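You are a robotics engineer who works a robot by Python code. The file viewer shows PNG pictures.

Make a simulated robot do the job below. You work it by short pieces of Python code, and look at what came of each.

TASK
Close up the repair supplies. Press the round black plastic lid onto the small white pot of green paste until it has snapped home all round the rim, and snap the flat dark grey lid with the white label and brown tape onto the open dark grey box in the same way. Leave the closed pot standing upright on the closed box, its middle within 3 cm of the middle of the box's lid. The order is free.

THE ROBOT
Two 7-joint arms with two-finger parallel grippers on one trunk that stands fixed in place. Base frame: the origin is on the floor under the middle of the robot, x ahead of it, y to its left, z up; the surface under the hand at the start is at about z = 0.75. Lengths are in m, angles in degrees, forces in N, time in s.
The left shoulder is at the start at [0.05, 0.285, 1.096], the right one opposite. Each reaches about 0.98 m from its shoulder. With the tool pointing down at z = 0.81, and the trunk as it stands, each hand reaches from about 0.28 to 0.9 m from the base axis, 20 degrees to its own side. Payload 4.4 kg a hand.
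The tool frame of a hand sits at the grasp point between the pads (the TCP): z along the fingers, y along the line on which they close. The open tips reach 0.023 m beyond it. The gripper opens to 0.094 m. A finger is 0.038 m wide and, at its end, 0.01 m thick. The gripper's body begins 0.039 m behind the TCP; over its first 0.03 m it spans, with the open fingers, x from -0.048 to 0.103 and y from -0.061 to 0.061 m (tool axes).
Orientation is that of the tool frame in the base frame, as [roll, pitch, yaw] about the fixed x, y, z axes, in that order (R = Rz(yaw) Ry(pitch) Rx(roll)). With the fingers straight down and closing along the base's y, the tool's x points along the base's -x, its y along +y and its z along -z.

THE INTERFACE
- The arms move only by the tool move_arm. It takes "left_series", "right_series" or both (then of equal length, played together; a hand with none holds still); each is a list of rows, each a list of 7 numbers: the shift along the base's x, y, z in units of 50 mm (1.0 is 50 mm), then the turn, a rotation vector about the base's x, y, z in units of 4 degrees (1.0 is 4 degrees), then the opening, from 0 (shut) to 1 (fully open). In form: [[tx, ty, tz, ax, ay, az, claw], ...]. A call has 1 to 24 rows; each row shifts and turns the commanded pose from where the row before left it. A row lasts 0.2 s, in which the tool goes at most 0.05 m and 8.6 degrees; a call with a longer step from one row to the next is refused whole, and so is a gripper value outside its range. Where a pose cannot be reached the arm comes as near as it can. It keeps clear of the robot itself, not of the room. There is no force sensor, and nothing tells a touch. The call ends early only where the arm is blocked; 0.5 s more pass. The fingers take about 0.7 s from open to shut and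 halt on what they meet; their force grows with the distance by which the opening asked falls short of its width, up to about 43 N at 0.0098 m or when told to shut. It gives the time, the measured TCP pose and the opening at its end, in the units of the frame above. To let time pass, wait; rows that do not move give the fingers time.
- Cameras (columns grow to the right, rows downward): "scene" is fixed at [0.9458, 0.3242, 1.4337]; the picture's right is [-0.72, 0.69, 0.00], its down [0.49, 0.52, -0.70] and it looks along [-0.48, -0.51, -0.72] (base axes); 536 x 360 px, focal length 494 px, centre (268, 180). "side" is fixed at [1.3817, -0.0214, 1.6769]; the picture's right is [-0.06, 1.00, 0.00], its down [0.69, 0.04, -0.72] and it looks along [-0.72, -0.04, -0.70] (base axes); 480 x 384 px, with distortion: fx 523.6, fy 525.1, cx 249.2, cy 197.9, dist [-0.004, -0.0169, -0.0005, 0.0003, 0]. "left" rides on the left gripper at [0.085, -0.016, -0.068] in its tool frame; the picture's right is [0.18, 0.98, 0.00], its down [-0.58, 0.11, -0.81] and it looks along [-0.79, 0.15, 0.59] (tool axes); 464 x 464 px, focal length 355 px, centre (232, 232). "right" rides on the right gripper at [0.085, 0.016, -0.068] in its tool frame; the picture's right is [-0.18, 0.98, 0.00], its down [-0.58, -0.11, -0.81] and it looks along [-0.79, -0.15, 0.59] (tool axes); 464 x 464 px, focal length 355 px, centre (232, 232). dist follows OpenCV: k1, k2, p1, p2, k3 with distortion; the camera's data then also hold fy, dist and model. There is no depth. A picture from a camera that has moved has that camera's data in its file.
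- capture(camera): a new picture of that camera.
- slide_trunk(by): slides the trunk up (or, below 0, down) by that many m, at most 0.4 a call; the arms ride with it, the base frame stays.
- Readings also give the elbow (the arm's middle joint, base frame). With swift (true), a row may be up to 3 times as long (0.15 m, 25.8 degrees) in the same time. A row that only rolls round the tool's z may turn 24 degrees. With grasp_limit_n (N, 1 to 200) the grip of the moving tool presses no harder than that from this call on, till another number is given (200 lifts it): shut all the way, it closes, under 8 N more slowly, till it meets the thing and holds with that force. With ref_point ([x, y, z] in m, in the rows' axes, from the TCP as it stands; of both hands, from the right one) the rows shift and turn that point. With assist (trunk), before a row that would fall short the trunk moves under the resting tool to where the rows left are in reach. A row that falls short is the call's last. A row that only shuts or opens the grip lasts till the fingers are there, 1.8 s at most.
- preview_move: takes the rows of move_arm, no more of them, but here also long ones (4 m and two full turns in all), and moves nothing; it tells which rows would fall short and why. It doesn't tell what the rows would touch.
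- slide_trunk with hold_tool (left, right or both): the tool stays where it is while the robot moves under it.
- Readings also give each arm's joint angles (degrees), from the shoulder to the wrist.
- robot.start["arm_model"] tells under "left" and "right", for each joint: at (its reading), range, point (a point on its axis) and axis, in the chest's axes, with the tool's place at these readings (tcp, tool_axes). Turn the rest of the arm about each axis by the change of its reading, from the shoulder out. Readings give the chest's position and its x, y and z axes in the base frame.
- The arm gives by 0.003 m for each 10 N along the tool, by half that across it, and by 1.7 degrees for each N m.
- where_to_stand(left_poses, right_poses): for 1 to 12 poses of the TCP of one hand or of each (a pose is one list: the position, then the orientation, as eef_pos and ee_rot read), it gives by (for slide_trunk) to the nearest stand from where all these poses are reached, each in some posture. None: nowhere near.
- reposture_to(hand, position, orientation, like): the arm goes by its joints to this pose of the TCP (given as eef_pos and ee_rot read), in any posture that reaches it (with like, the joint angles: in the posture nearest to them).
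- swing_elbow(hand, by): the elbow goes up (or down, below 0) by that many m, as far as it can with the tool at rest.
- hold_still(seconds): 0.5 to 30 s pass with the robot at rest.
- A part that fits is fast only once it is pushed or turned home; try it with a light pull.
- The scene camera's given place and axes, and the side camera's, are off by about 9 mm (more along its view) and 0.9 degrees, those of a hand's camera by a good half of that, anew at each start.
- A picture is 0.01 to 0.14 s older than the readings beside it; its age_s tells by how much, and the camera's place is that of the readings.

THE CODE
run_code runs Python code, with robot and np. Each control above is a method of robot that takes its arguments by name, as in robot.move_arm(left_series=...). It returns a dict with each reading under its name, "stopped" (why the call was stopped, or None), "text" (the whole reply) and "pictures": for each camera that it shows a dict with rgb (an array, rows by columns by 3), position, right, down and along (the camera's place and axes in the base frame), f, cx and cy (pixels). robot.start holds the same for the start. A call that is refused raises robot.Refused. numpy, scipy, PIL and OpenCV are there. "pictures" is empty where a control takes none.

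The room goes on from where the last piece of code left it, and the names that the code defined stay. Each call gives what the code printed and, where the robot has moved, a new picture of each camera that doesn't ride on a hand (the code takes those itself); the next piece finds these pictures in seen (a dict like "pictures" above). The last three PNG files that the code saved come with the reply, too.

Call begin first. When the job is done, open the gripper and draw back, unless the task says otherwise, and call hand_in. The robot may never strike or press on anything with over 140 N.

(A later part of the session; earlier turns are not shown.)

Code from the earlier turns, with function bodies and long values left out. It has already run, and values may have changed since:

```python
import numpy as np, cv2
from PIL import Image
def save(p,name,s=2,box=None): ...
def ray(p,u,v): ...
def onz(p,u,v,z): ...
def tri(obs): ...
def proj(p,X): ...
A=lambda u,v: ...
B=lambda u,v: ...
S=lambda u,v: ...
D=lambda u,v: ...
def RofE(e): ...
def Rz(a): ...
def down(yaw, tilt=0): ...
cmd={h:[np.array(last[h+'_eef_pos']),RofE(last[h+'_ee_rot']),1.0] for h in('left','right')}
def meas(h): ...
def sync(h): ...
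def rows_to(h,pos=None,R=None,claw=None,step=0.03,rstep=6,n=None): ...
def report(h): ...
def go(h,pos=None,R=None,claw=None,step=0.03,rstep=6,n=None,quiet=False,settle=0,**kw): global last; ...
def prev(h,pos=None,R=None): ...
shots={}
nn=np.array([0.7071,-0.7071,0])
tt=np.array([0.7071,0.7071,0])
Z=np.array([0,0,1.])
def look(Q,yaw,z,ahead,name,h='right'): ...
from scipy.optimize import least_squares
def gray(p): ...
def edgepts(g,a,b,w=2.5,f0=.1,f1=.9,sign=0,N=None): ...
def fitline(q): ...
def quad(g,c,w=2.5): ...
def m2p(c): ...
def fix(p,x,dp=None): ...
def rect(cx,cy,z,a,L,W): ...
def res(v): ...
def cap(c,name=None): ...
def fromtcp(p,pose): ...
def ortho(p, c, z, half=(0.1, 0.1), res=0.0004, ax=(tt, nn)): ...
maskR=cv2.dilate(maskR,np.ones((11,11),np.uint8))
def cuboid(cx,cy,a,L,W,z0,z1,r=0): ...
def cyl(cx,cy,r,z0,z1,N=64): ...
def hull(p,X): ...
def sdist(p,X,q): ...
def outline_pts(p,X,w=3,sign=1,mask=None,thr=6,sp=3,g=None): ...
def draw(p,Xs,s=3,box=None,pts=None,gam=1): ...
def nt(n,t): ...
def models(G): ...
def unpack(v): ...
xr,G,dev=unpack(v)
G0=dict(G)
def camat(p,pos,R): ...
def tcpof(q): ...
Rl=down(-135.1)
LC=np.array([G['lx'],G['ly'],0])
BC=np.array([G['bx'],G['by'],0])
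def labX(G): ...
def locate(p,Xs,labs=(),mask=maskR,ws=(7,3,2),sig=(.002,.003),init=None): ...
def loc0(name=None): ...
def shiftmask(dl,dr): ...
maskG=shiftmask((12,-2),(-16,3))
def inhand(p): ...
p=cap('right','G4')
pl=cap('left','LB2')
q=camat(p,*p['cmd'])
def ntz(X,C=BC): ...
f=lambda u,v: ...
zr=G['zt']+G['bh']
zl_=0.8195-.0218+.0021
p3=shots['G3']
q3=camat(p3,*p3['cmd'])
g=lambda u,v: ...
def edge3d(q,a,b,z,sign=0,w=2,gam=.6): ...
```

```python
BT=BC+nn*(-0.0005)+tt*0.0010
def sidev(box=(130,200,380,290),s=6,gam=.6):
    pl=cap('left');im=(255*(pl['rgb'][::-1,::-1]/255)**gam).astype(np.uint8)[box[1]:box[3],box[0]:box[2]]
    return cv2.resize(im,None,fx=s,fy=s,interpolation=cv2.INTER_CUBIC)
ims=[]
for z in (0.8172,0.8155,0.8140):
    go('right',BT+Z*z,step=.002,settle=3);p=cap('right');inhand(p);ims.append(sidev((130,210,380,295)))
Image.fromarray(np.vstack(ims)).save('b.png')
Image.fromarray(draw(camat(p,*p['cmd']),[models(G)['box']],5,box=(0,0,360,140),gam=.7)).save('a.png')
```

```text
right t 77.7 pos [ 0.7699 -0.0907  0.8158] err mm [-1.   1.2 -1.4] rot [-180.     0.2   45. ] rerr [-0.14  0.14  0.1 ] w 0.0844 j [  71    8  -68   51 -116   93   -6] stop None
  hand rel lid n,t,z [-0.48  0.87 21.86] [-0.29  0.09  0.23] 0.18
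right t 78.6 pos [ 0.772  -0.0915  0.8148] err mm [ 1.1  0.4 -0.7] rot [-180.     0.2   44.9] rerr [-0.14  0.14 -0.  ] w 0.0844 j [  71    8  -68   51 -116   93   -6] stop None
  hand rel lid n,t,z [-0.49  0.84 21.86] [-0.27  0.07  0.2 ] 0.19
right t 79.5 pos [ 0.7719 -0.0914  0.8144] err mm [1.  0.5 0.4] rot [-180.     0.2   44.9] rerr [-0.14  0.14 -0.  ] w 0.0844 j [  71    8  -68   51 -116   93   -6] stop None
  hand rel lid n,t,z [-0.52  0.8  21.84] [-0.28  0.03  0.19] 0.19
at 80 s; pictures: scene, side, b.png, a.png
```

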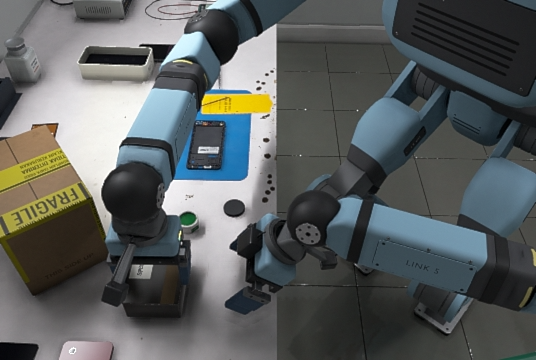

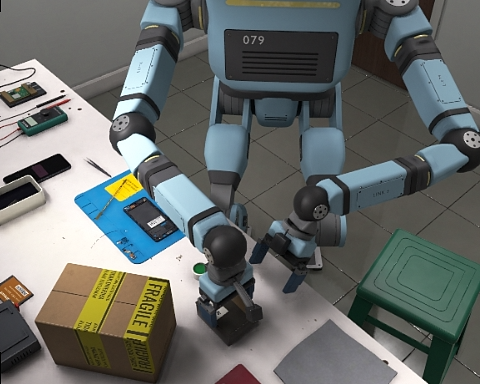

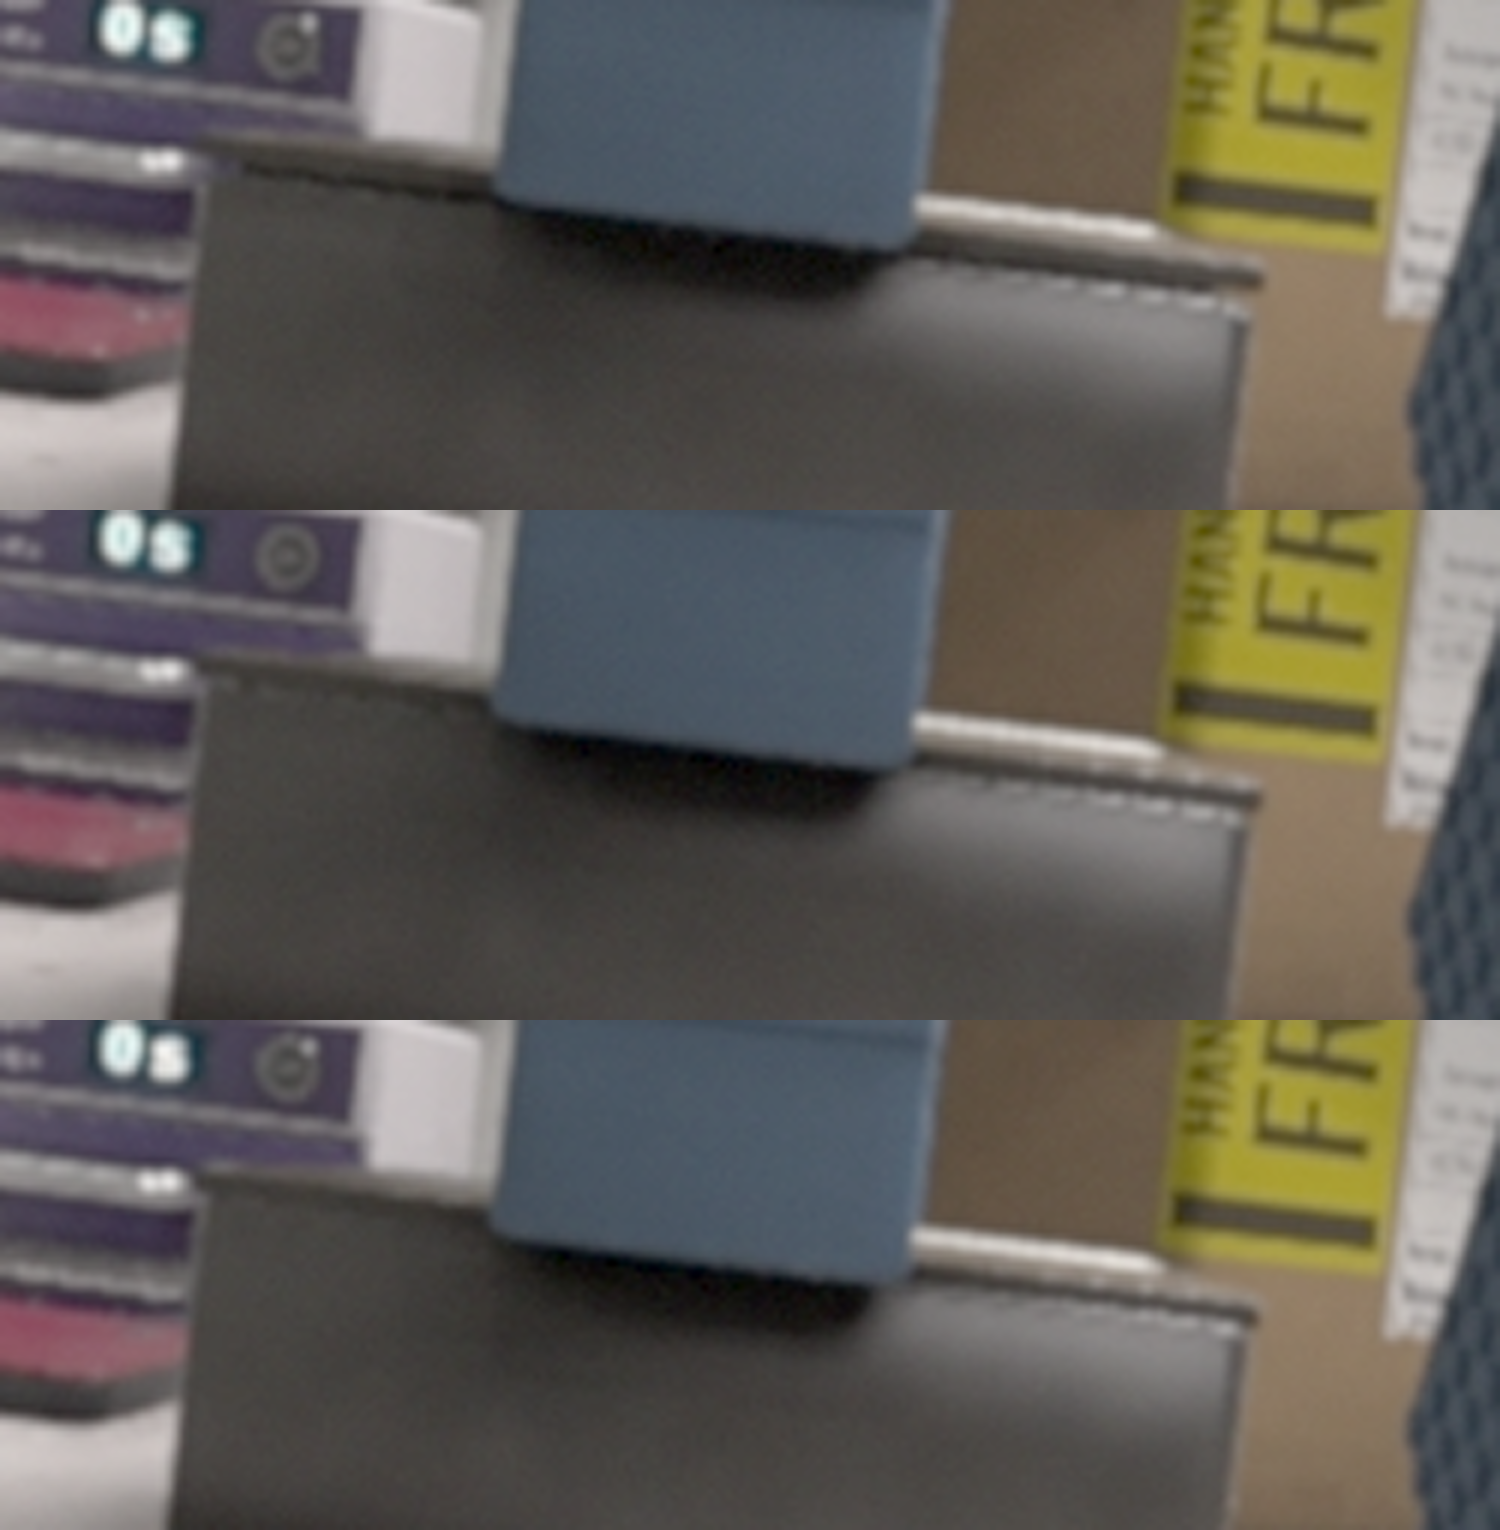

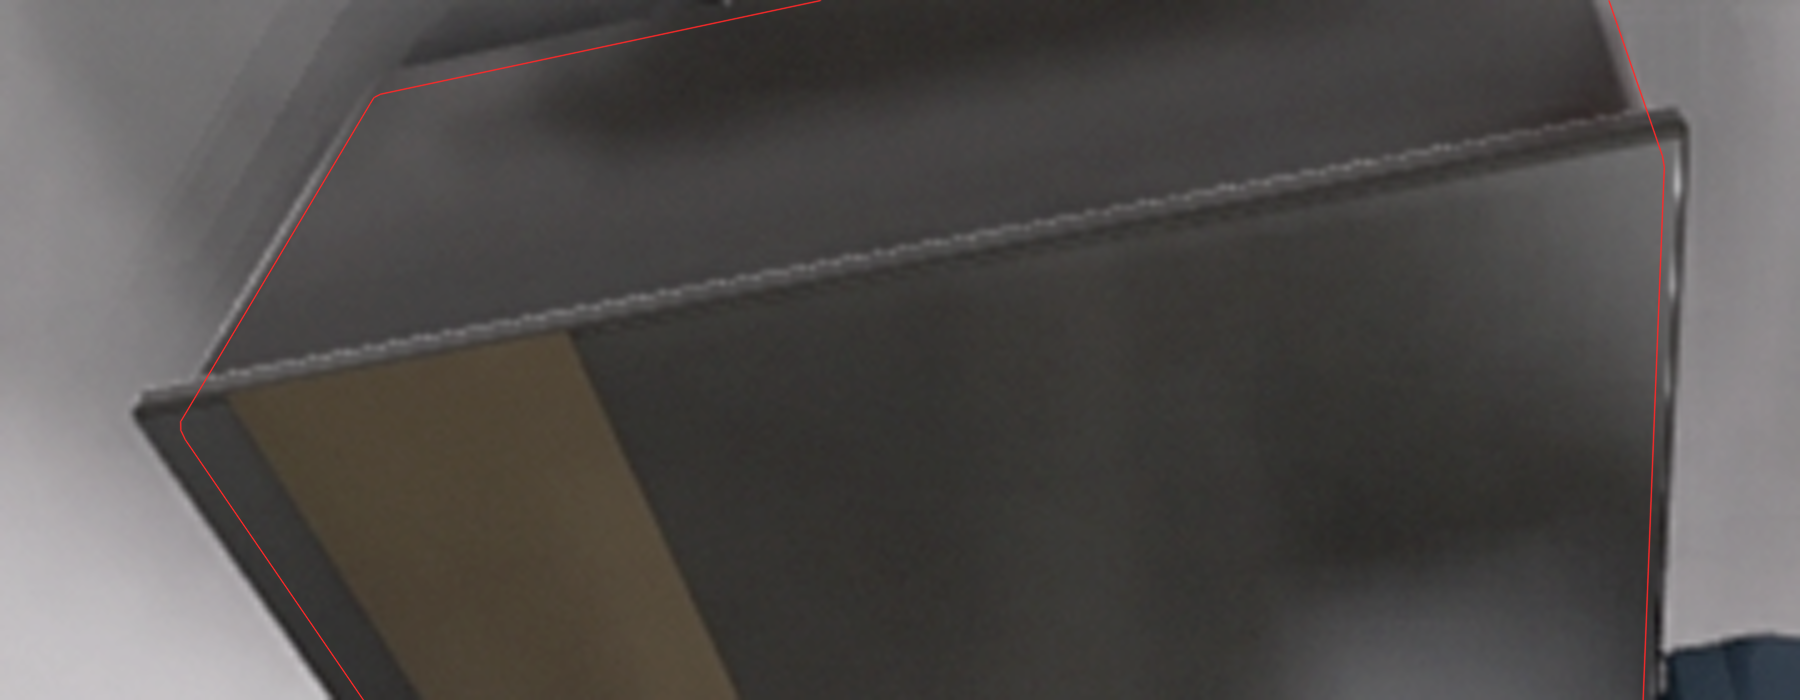

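```python
go('right',claw=1.0,settle=3)
go('right',BT+Z*0.835,step=.007,settle=2)
s0=sidev((130,210,380,295));shots['Lside0']=cap('left')
go('right',BT+tt*0.04+Z*0.87,settle=3)
p=cap('right','B1')
lidon=cuboid(G['bx'],G['by'],G['ba'],G['lL'],G['lW'],G['zt']+G['bh'],G['zt']+G['bh']+G['lh'])
Image.fromarray(draw(camat(p,*p['cmd']),[lidon],3,gam=.7)).save('a.png')
Image.fromarray(s0).save('b.png')
```

```text
right t 80.7 pos [ 0.7717 -0.0915  0.8141] err mm [0.8 0.4 0.1] rot [-180.     0.2   45. ] rerr [-0.14  0.14  0.1 ] w 0.0938 j [  71    8  -68   51 -116   93   -6] stop None
right t 81.8 pos [ 0.7705 -0.0918  0.8346] err mm [-0.4  0.1 -0.4] rot [-180.     0.2   44.9] rerr [-0.14  0.14 -0.  ] w 0.0938 j [  72    9  -68   52 -116   94   -6] stop None
right t 83.1 pos [ 0.8001 -0.0629  0.8697] err mm [ 1.   0.8 -0.3] rot [-180.     0.2   44.9] rerr [-0.14  0.14 -0.  ] w 0.0938 j [  78    1  -67   40 -115   94  -10] stop None
at 83 s; pictures: scene, side, a.png, b.png
```

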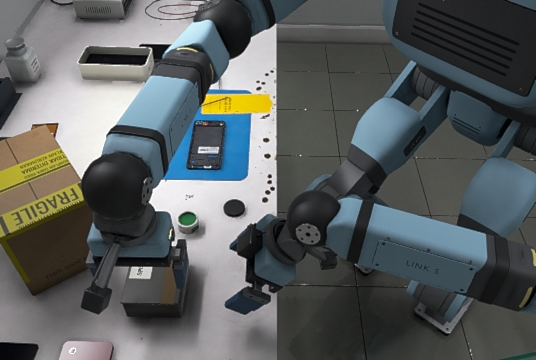

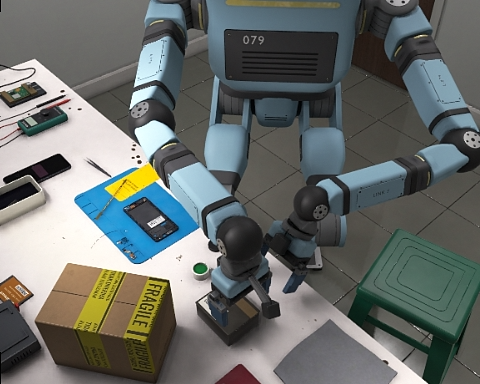

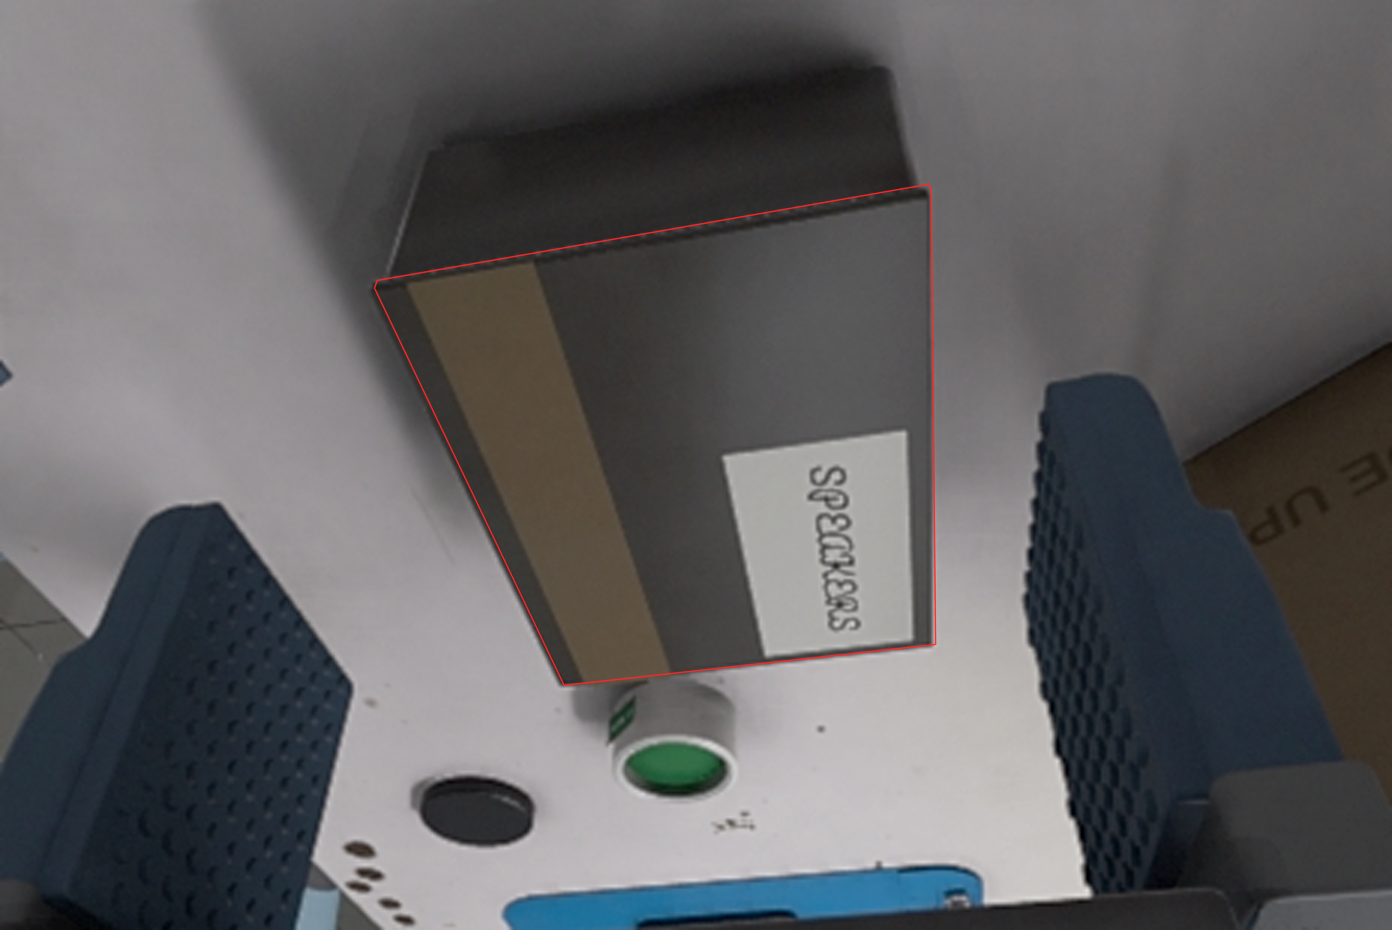

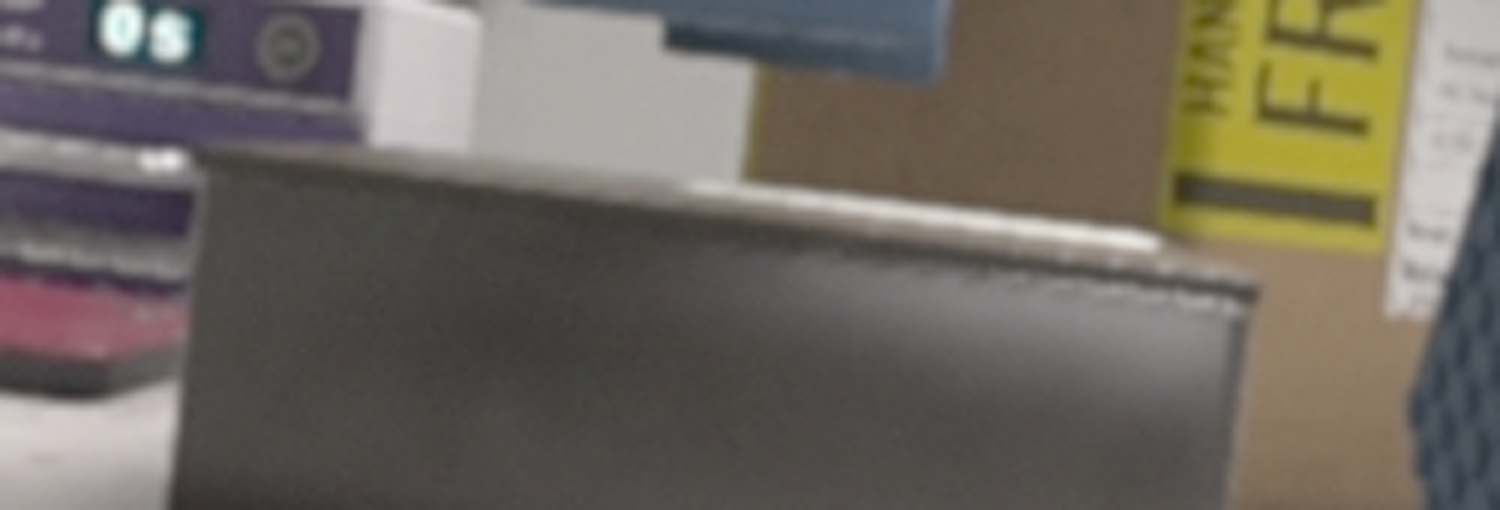

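```python
def flip(p): return gray(p)[::-1,::-1]
def shift(a,b,box):
    A_=a[box[1]:box[3],box[0]:box[2]].astype(np.float32);W=np.array([[1,0,box[0]],[0,1,box[1]]],np.float32)
    try: _,W=cv2.findTransformECC(A_,b.astype(np.float32),W,cv2.MOTION_TRANSLATION,(3,100,1e-6),None,1)
    except Exception: return np.array([np.nan]*2)
    return np.round(W[:,2]-box[:2],2)
ref=flip(shots['Lside0'])
def track():
    b=flip(cap('left'))
    print('   px shift label',shift(ref,b,(292,243,326,255)),'lid corner',shift(ref,b,(330,252,346,260)),'box foot R',shift(ref,b,(318,322,338,340)),'foot L',shift(ref,b,(150,296,170,312)),'bg',shift(ref,b,(330,190,360,235)))
go('right',BT+Z*0.85,claw=0.0,settle=4)
go('right',BT+Z*0.822,step=.007,settle=2);track()
ims=[]
for z in (0.8175,0.814,0.811,0.808,0.805):
    go('right',BT+Z*z,step=.0015,settle=3);track();ims.append(sidev((130,225,380,275)))
Image.fromarray(np.vstack(ims)).save('b.png')
```

```text
right t 84.7 pos [ 0.771  -0.0915  0.8497] err mm [ 0.1  0.4 -0.3] rot [-179.8    0.    45.1] rerr [0.14 0.14 0.2 ] w 0.073 j [  73    9  -66   53 -116   96   -6] stop None
right t 86.6 pos [ 0.7713 -0.0909  0.8218] err mm [ 0.4  1.  -0.2] rot [-179.8    0.    45.1] rerr [0.14 0.14 0.2 ] w 0.0429 j [  71    8  -67   52 -117   93   -6] stop None
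   px shift label [-0.16  0.07] lid corner [-0.25  0.14] box foot R [-0.01 -0.13] foot L [-0.12  0.13] bg [-0.07  0.04]
right t 88.9 pos [ 0.7711 -0.0913  0.8185] err mm [0.2 0.6 1. ] rot [180.    0.1  45.1] rerr [-0.07  0.07  0.2 ] w 0.0097 j [  71    8  -67   52 -117   93   -6] stop None
   px shift label [0.9  0.61] lid corner [0.78 0.78] box foot R [0.33 1.79] foot L [-2.07  1.34] bg [-0.24  0.25]
right t 90.3 pos [ 0.7711 -0.0917  0.8184] err mm [0.2 0.2 4.4] rot [179.8  -0.1  45.2] rerr [-0.07 -0.21  0.3 ] w 0.0001 j [  71    8  -67   52 -117   93   -6] stop None
   px shift label [-0.11  0.94] lid corner [nan nan] box foot R [0.11 2.24] foot L [-2.51  1.96] bg [-0.51  0.54]
right t 91.4 pos [ 0.7714 -0.0914  0.8183] err mm [0.5 0.5 7.3] rot [179.8   0.   45.2] rerr [-0.14 -0.14  0.3 ] w 0.0001 j [  71    8  -67   51 -117   93   -6] stop None
   px shift label [-0.9   1.84] lid corner [nan nan] box foot R [-1.35  2.95] foot L [-3.59  3.08] bg [-1.12  1.31]
right t 92.5 pos [ 0.7714 -0.0914  0.8182] err mm [ 0.5  0.5 10.2] rot [179.8  -0.1  45.2] rerr [-0.07 -0.21  0.3 ] w 0.0001 j [  71    8  -67   51 -117   93   -7] stop None
   px shift label [nan nan] lid corner [nan nan] box foot R [-1.89  3.9 ] foot L [-3.87  3.68] bg [-1.35  1.81]
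right t 93.6 pos [ 0.7714 -0.0912  0.8181] err mm [ 0.5  0.7 13.1] rot [179.7  -0.2  45.2] rerr [-0.07 -0.35  0.3 ] w 0.0001 j [  71    8  -67   51 -117   93   -6] stop None
   px shift label [nan nan] lid corner [nan nan] box foot R [-2.56  4.3 ] foot L [-4.3   4.32] bg [nan nan]
at 94 s; pictures: scene, side, b.png
```

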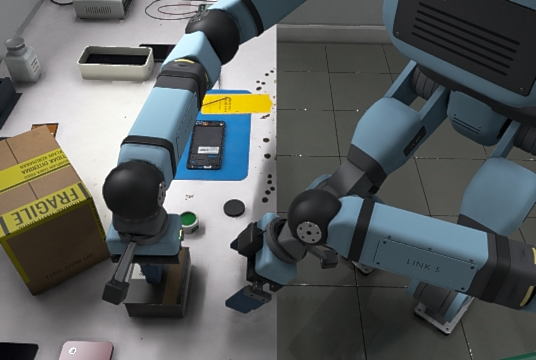

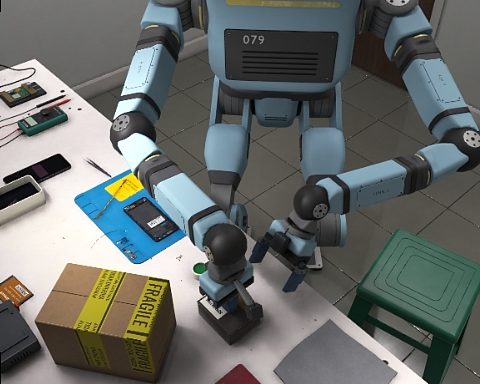

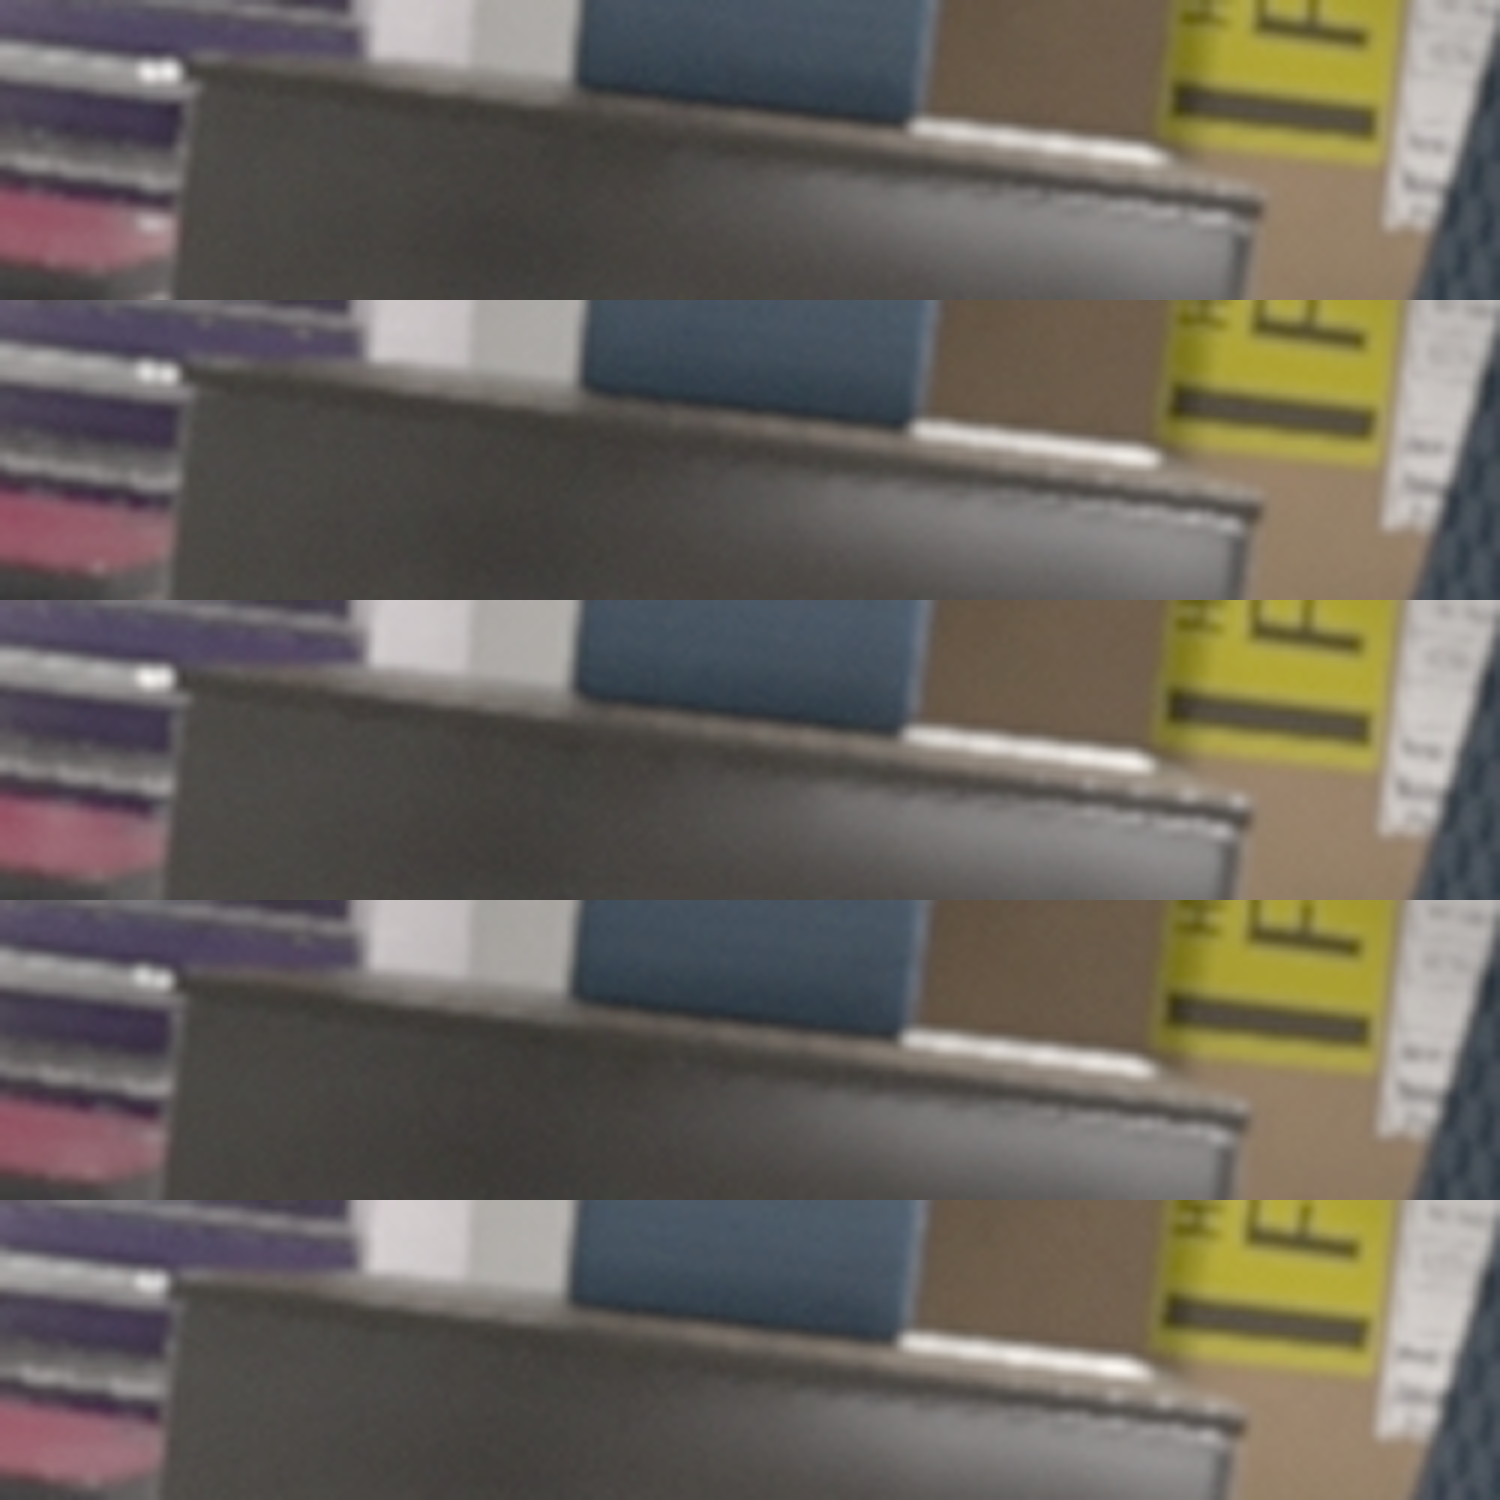

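```python
go('right',BT+Z*0.83,step=.005,settle=2);track()
shots['Lside1']=cap('left')
Image.fromarray(np.vstack([sidev((130,225,380,350)),cv2.resize((255*(shots['Lside0']['rgb'][::-1,::-1]/255)**.6).astype(np.uint8)[225:350,130:380],None,fx=6,fy=6,interpolation=cv2.INTER_CUBIC)])).save('b.png')
go('right',BT+tt*0.04+Z*0.87,Rl,claw=1.0,settle=5,grasp_limit_n=200)
p=cap('right','B2')
Image.fromarray(draw(camat(p,*p['cmd']),[lidon,models(G)['box']],3,gam=.7)).save('a.png')
```

```text
right t 95.1 pos [ 0.7706 -0.0919  0.828 ] err mm [-0.3  0.  -2. ] rot [179.9  -0.1  45. ] rerr [-0.   -0.14  0.1 ] w 0.0001 j [  72    9  -67   52 -116   94   -6] stop None
   px shift label [0.44 0.84] lid corner [0.13 1.08] box foot R [-0.24  2.22] foot L [-3.13  1.76] bg [-0.08  0.46]
right t 96.6 pos [ 0.7989 -0.0641  0.8692] err mm [-0.2 -0.4 -0.8] rot [-179.7    0.1   45.1] rerr [0.14 0.28 0.2 ] w 0.0944 j [  77    2  -67   40 -115   94  -10] stop None
at 97 s; pictures: scene, side, b.png, a.png
```

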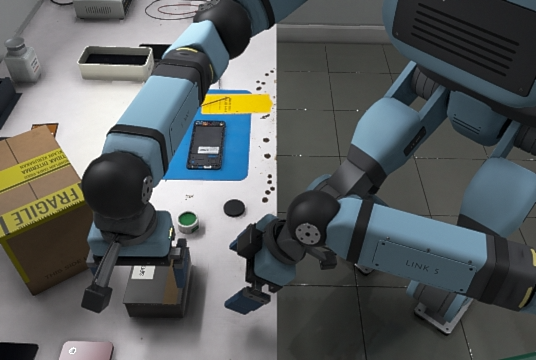

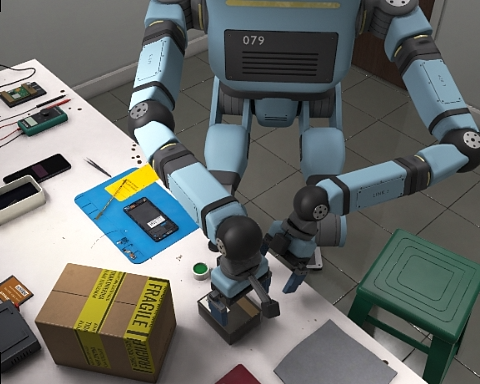

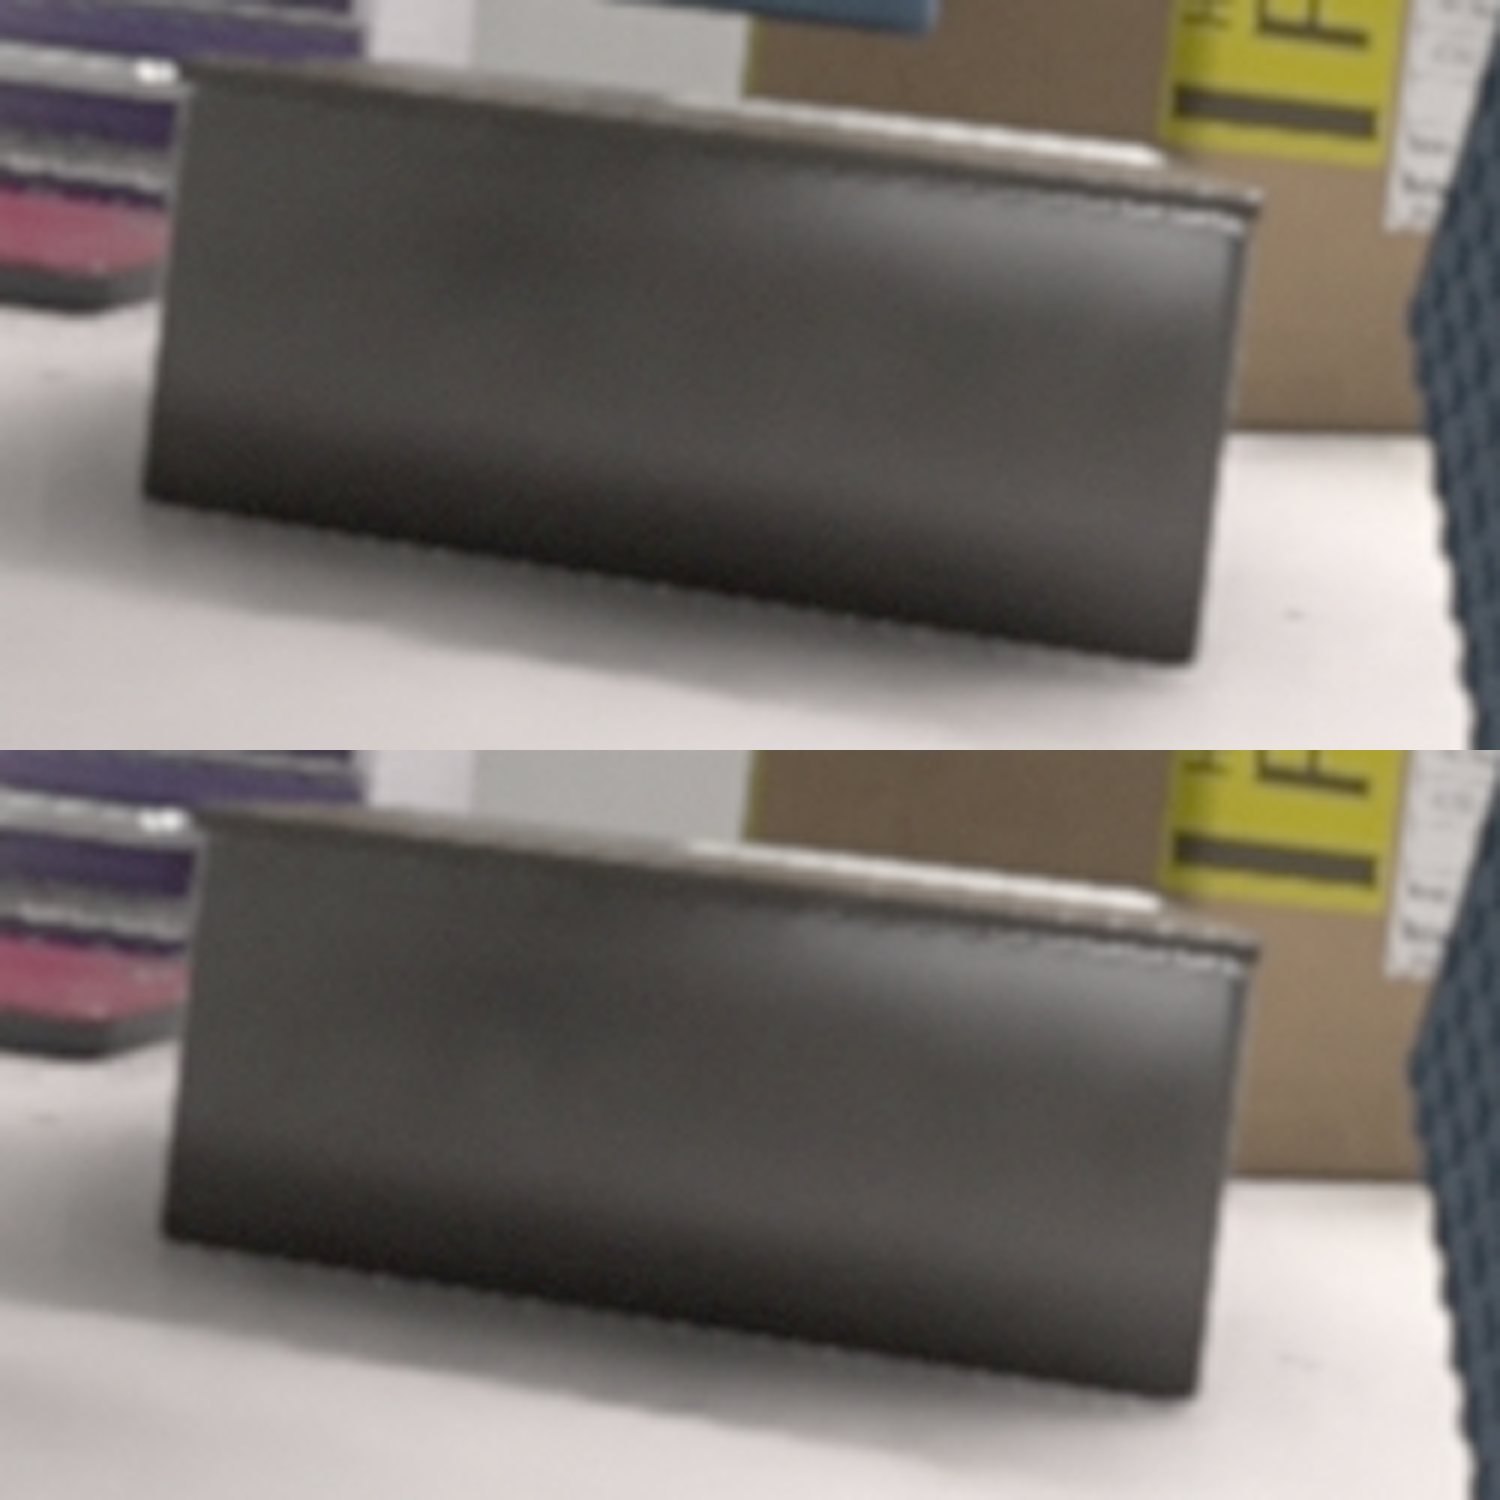

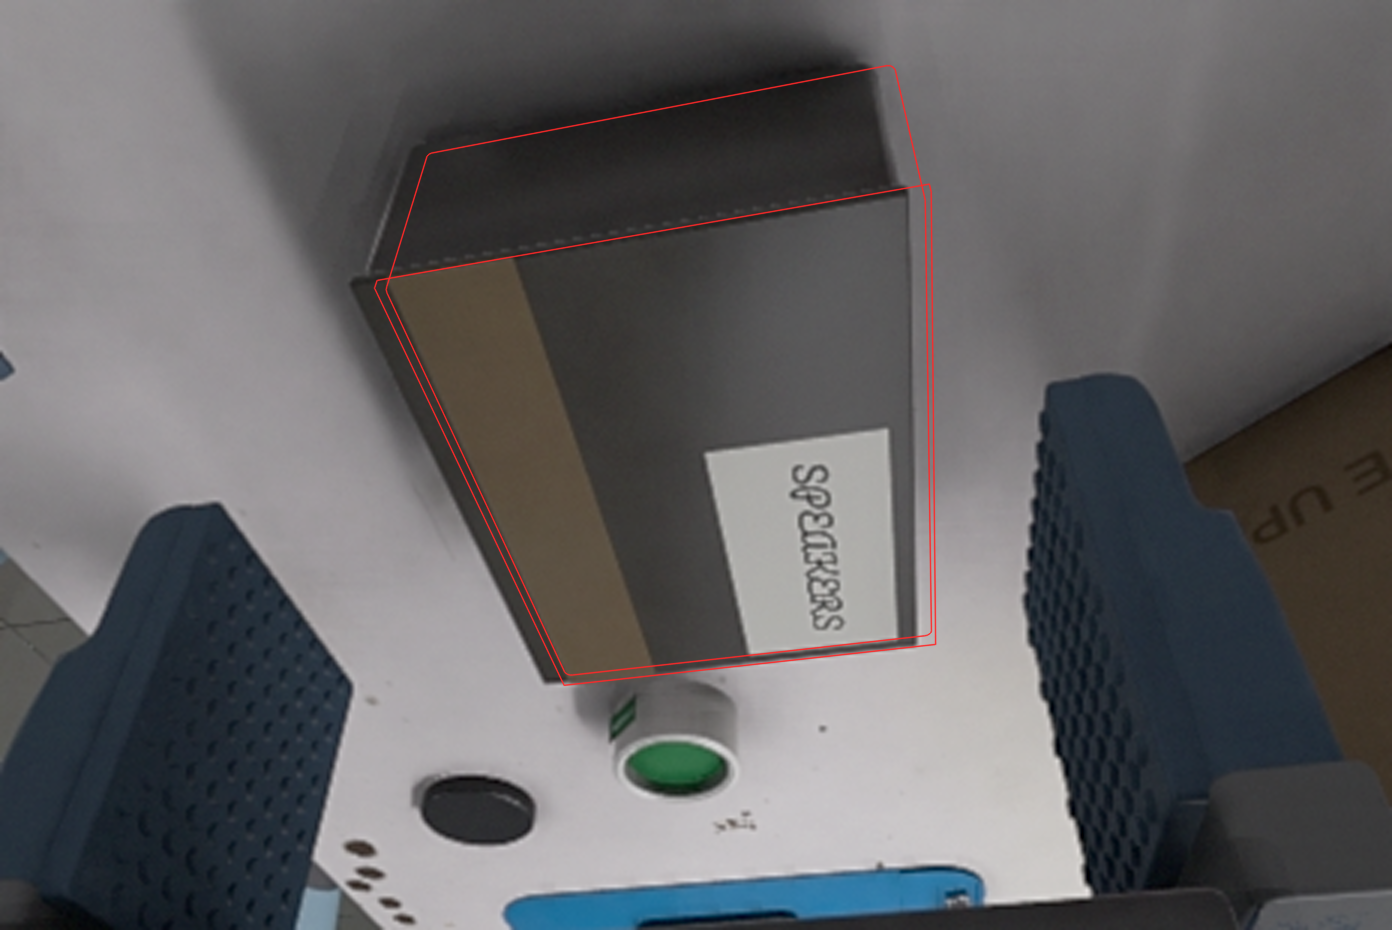

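```python
labrel=np.array([G0['ax'],G0['ay'],0])-LC
def lidmodel(c,a,z):  # z: underside of the plate
    Rr=Rz(np.degrees(a-G0['la']));l=np.array([c[0],c[1],0])+Rr.apply(labrel)
    return cuboid(c[0],c[1],a,G['lL'],G['lW'],z,z+G['lh']),rect(l[0],l[1],z+G['lh']+.0001,a,G['aL'],G['aW'])
def fitlid(p,c0,a0,z0,mask=maskR,ws=(9,4,2),q=None):
    q=q or camat(p,*p['cmd']);g=gray(p);v=np.array([c0[0],c0[1],a0,z0])
    for w in ws:
        X,L=lidmodel(v[:2],v[2],v[3]);m=mask.copy()
        e=proj(q,rect(v[0],v[1],v[3],v[2],G['lL'],G['lW'])[2:]);cv2.line(m,tuple(e[0].round().astype(int).tolist()),tuple(e[1].round().astype(int).tolist()),1,10)
        o1=outline_pts(q,X,w,1,m,4,3,g);o2=outline_pts(q,L,min(w,9),-1,mask,8,2,g)
        def F(v):
            X,L=lidmodel(v[:2],v[2],v[3]);return np.r_[sdist(q,X,o1),sdist(q,L,o2)]
        s=least_squares(F,v,x_scale=.001,loss='soft_l1',f_scale=.4);v=s.x
    print('  lid n,t',ntz(np.r_[v[:2],0]),'ang',round(np.degrees(v[2]),2),'z',round(v[3],5),'hand above',round((p['cmd'][0][2]-v[3])*1e3,2),'res',round(np.median(np.abs(s.fun)),2));return v
v1=fitlid(shots['B1'],BC,G['ba'],.7923);v2=fitlid(shots['B2'],BC-nn*.0037,G['ba'],.7923)
BC2=np.r_[v2[:2],0];Rb=down(np.degrees(v2[2])-180-.1)
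go('right',BC2+Z*0.83,Rb,settle=2)
go('right',BC2+Z*0.820,step=.004,settle=3);p=cap('right');v=fitlid(p,BC2,v2[2],v2[3],ws=(5,3,2))
Image.fromarray(draw(camat(p,*p['cmd']),lidmodel(v[:2],v[2],v[3]),2.5,gam=.7)).save('a.png')
```

```text
lid n,t [-0.54  0.39] ang 44.72 z 0.7934 hand above 76.6 res 0.11
  lid n,t [-3.63  1.34] ang 44.4 z 0.7932 hand above 76.8 res 0.11
right t 97.7 pos [ 0.7682 -0.0893  0.8292] err mm [-0.7  0.2 -0.8] rot [-179.9    0.1   44.2] rerr [ 0.    0.14 -0.1 ] w 0.0944 j [  72    9  -68   53 -116   94   -5] stop None
right t 99.0 pos [ 0.7684 -0.0889  0.8193] err mm [-0.5  0.6 -0.7] rot [-179.9    0.1   44.2] rerr [ 0.    0.14 -0.1 ] w 0.0944 j [  71    8  -68   52 -116   93   -5] stop None
  lid n,t [-3.38  0.58] ang 44.64 z 0.79368 hand above 26.32 res 0.1
at 99 s; pictures: scene, side, a.png
```

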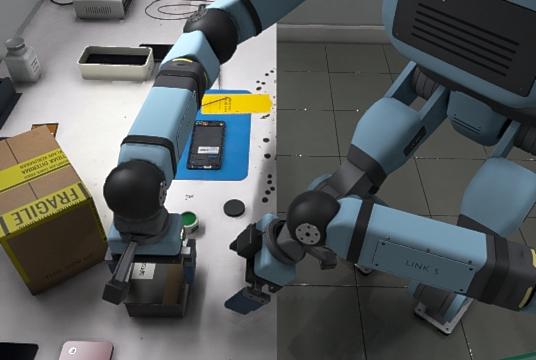

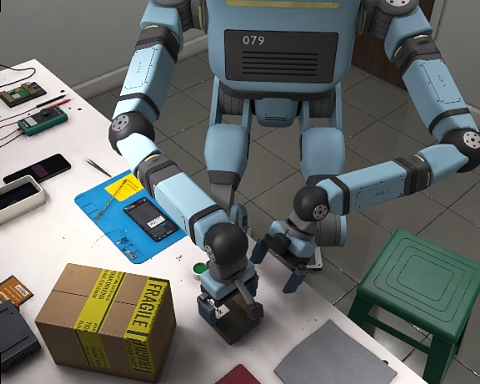

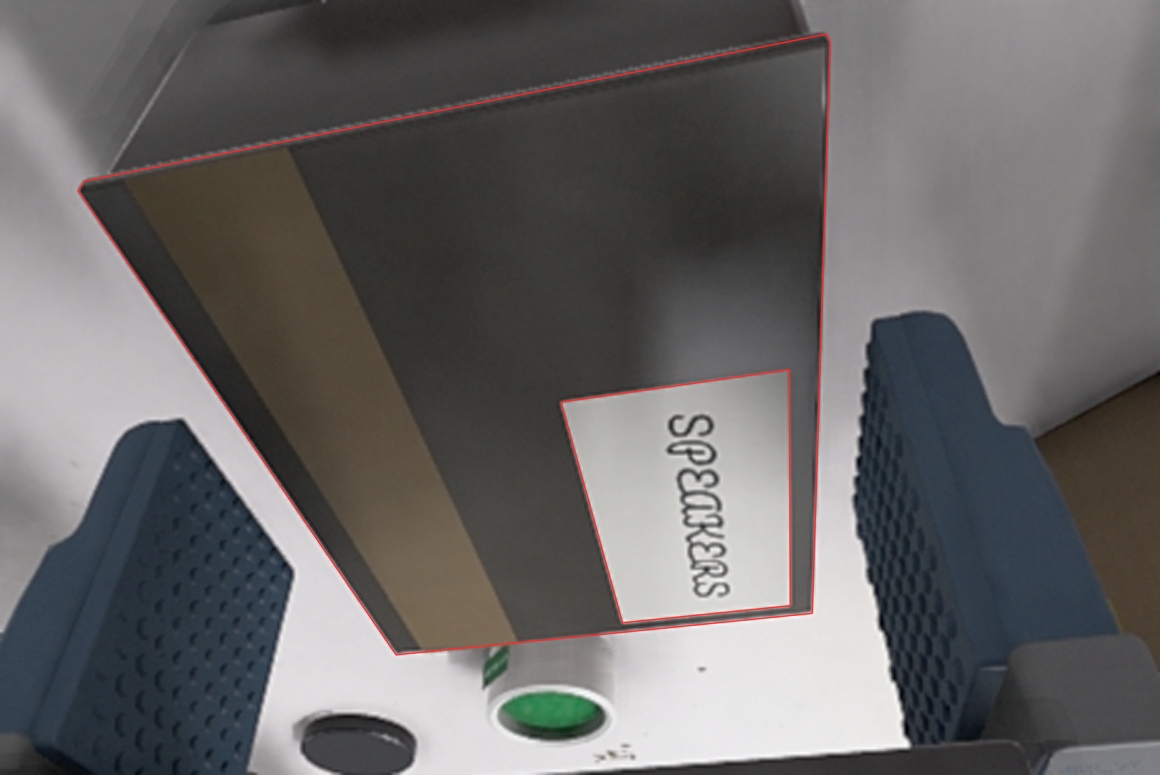

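```python
go('right',BC2-tt*.0005+Z*0.8155,step=.0025,settle=3);p=cap('right');v=fitlid(p,BC2,v2[2],v2[3],ws=(5,3,2))
go('right',claw=0.0,settle=6,grasp_limit_n=10);p=cap('right');v=fitlid(p,BC2,v2[2],v2[3],mask=maskG,ws=(5,3,2))
a=sidev((130,225,380,350))
go('right',cmd['right'][0]+Z*0.004,step=.001,settle=4);p=cap('right');v=fitlid(p,BC2,v2[2],v2[3]+.004,mask=maskG,ws=(5,3,2));track()
Image.fromarray(np.vstack([a,sidev((130,225,380,350))])).save('b.png')
```

```text
right t 100.1 pos [ 0.7686 -0.0897  0.8142] err mm [ 0.1  0.1 -1.3] rot [-179.9    0.1   44.2] rerr [ 0.    0.14 -0.1 ] w 0.0944 j [  71    8  -68   52 -116   93   -5] stop None
  lid n,t [-3.51  1.08] ang 44.63 z 0.79427 hand above 21.23 res 0.11
right t 102.3 pos [ 0.7686 -0.0896  0.8142] err mm [ 0.1  0.2 -1.3] rot [-179.9    0.1   44.2] rerr [ 0.    0.14 -0.1 ] w 0.0842 j [  71    8  -68   52 -116   93   -5] stop None
  lid n,t [-3.21  1.02] ang 44.56 z 0.79429 hand above 21.21 res 0.12
right t 104.0 pos [ 0.7687 -0.0902  0.8179] err mm [ 0.2 -0.4 -1.6] rot [-179.9    0.1   44.2] rerr [ 0.    0.14 -0.1 ] w 0.0842 j [  71    9  -68   52 -116   93   -5] stop None
  lid n,t [-3.21  1.02] ang 44.56 z 0.79829 hand above 21.21 res 0.11
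   px shift label [nan nan] lid corner [2.45 0.23] box foot R [ 0.58 -5.8 ] foot L [-2.08 -5.5 ] bg [0.01 0.09]
at 104 s; pictures: scene, side, b.png
```

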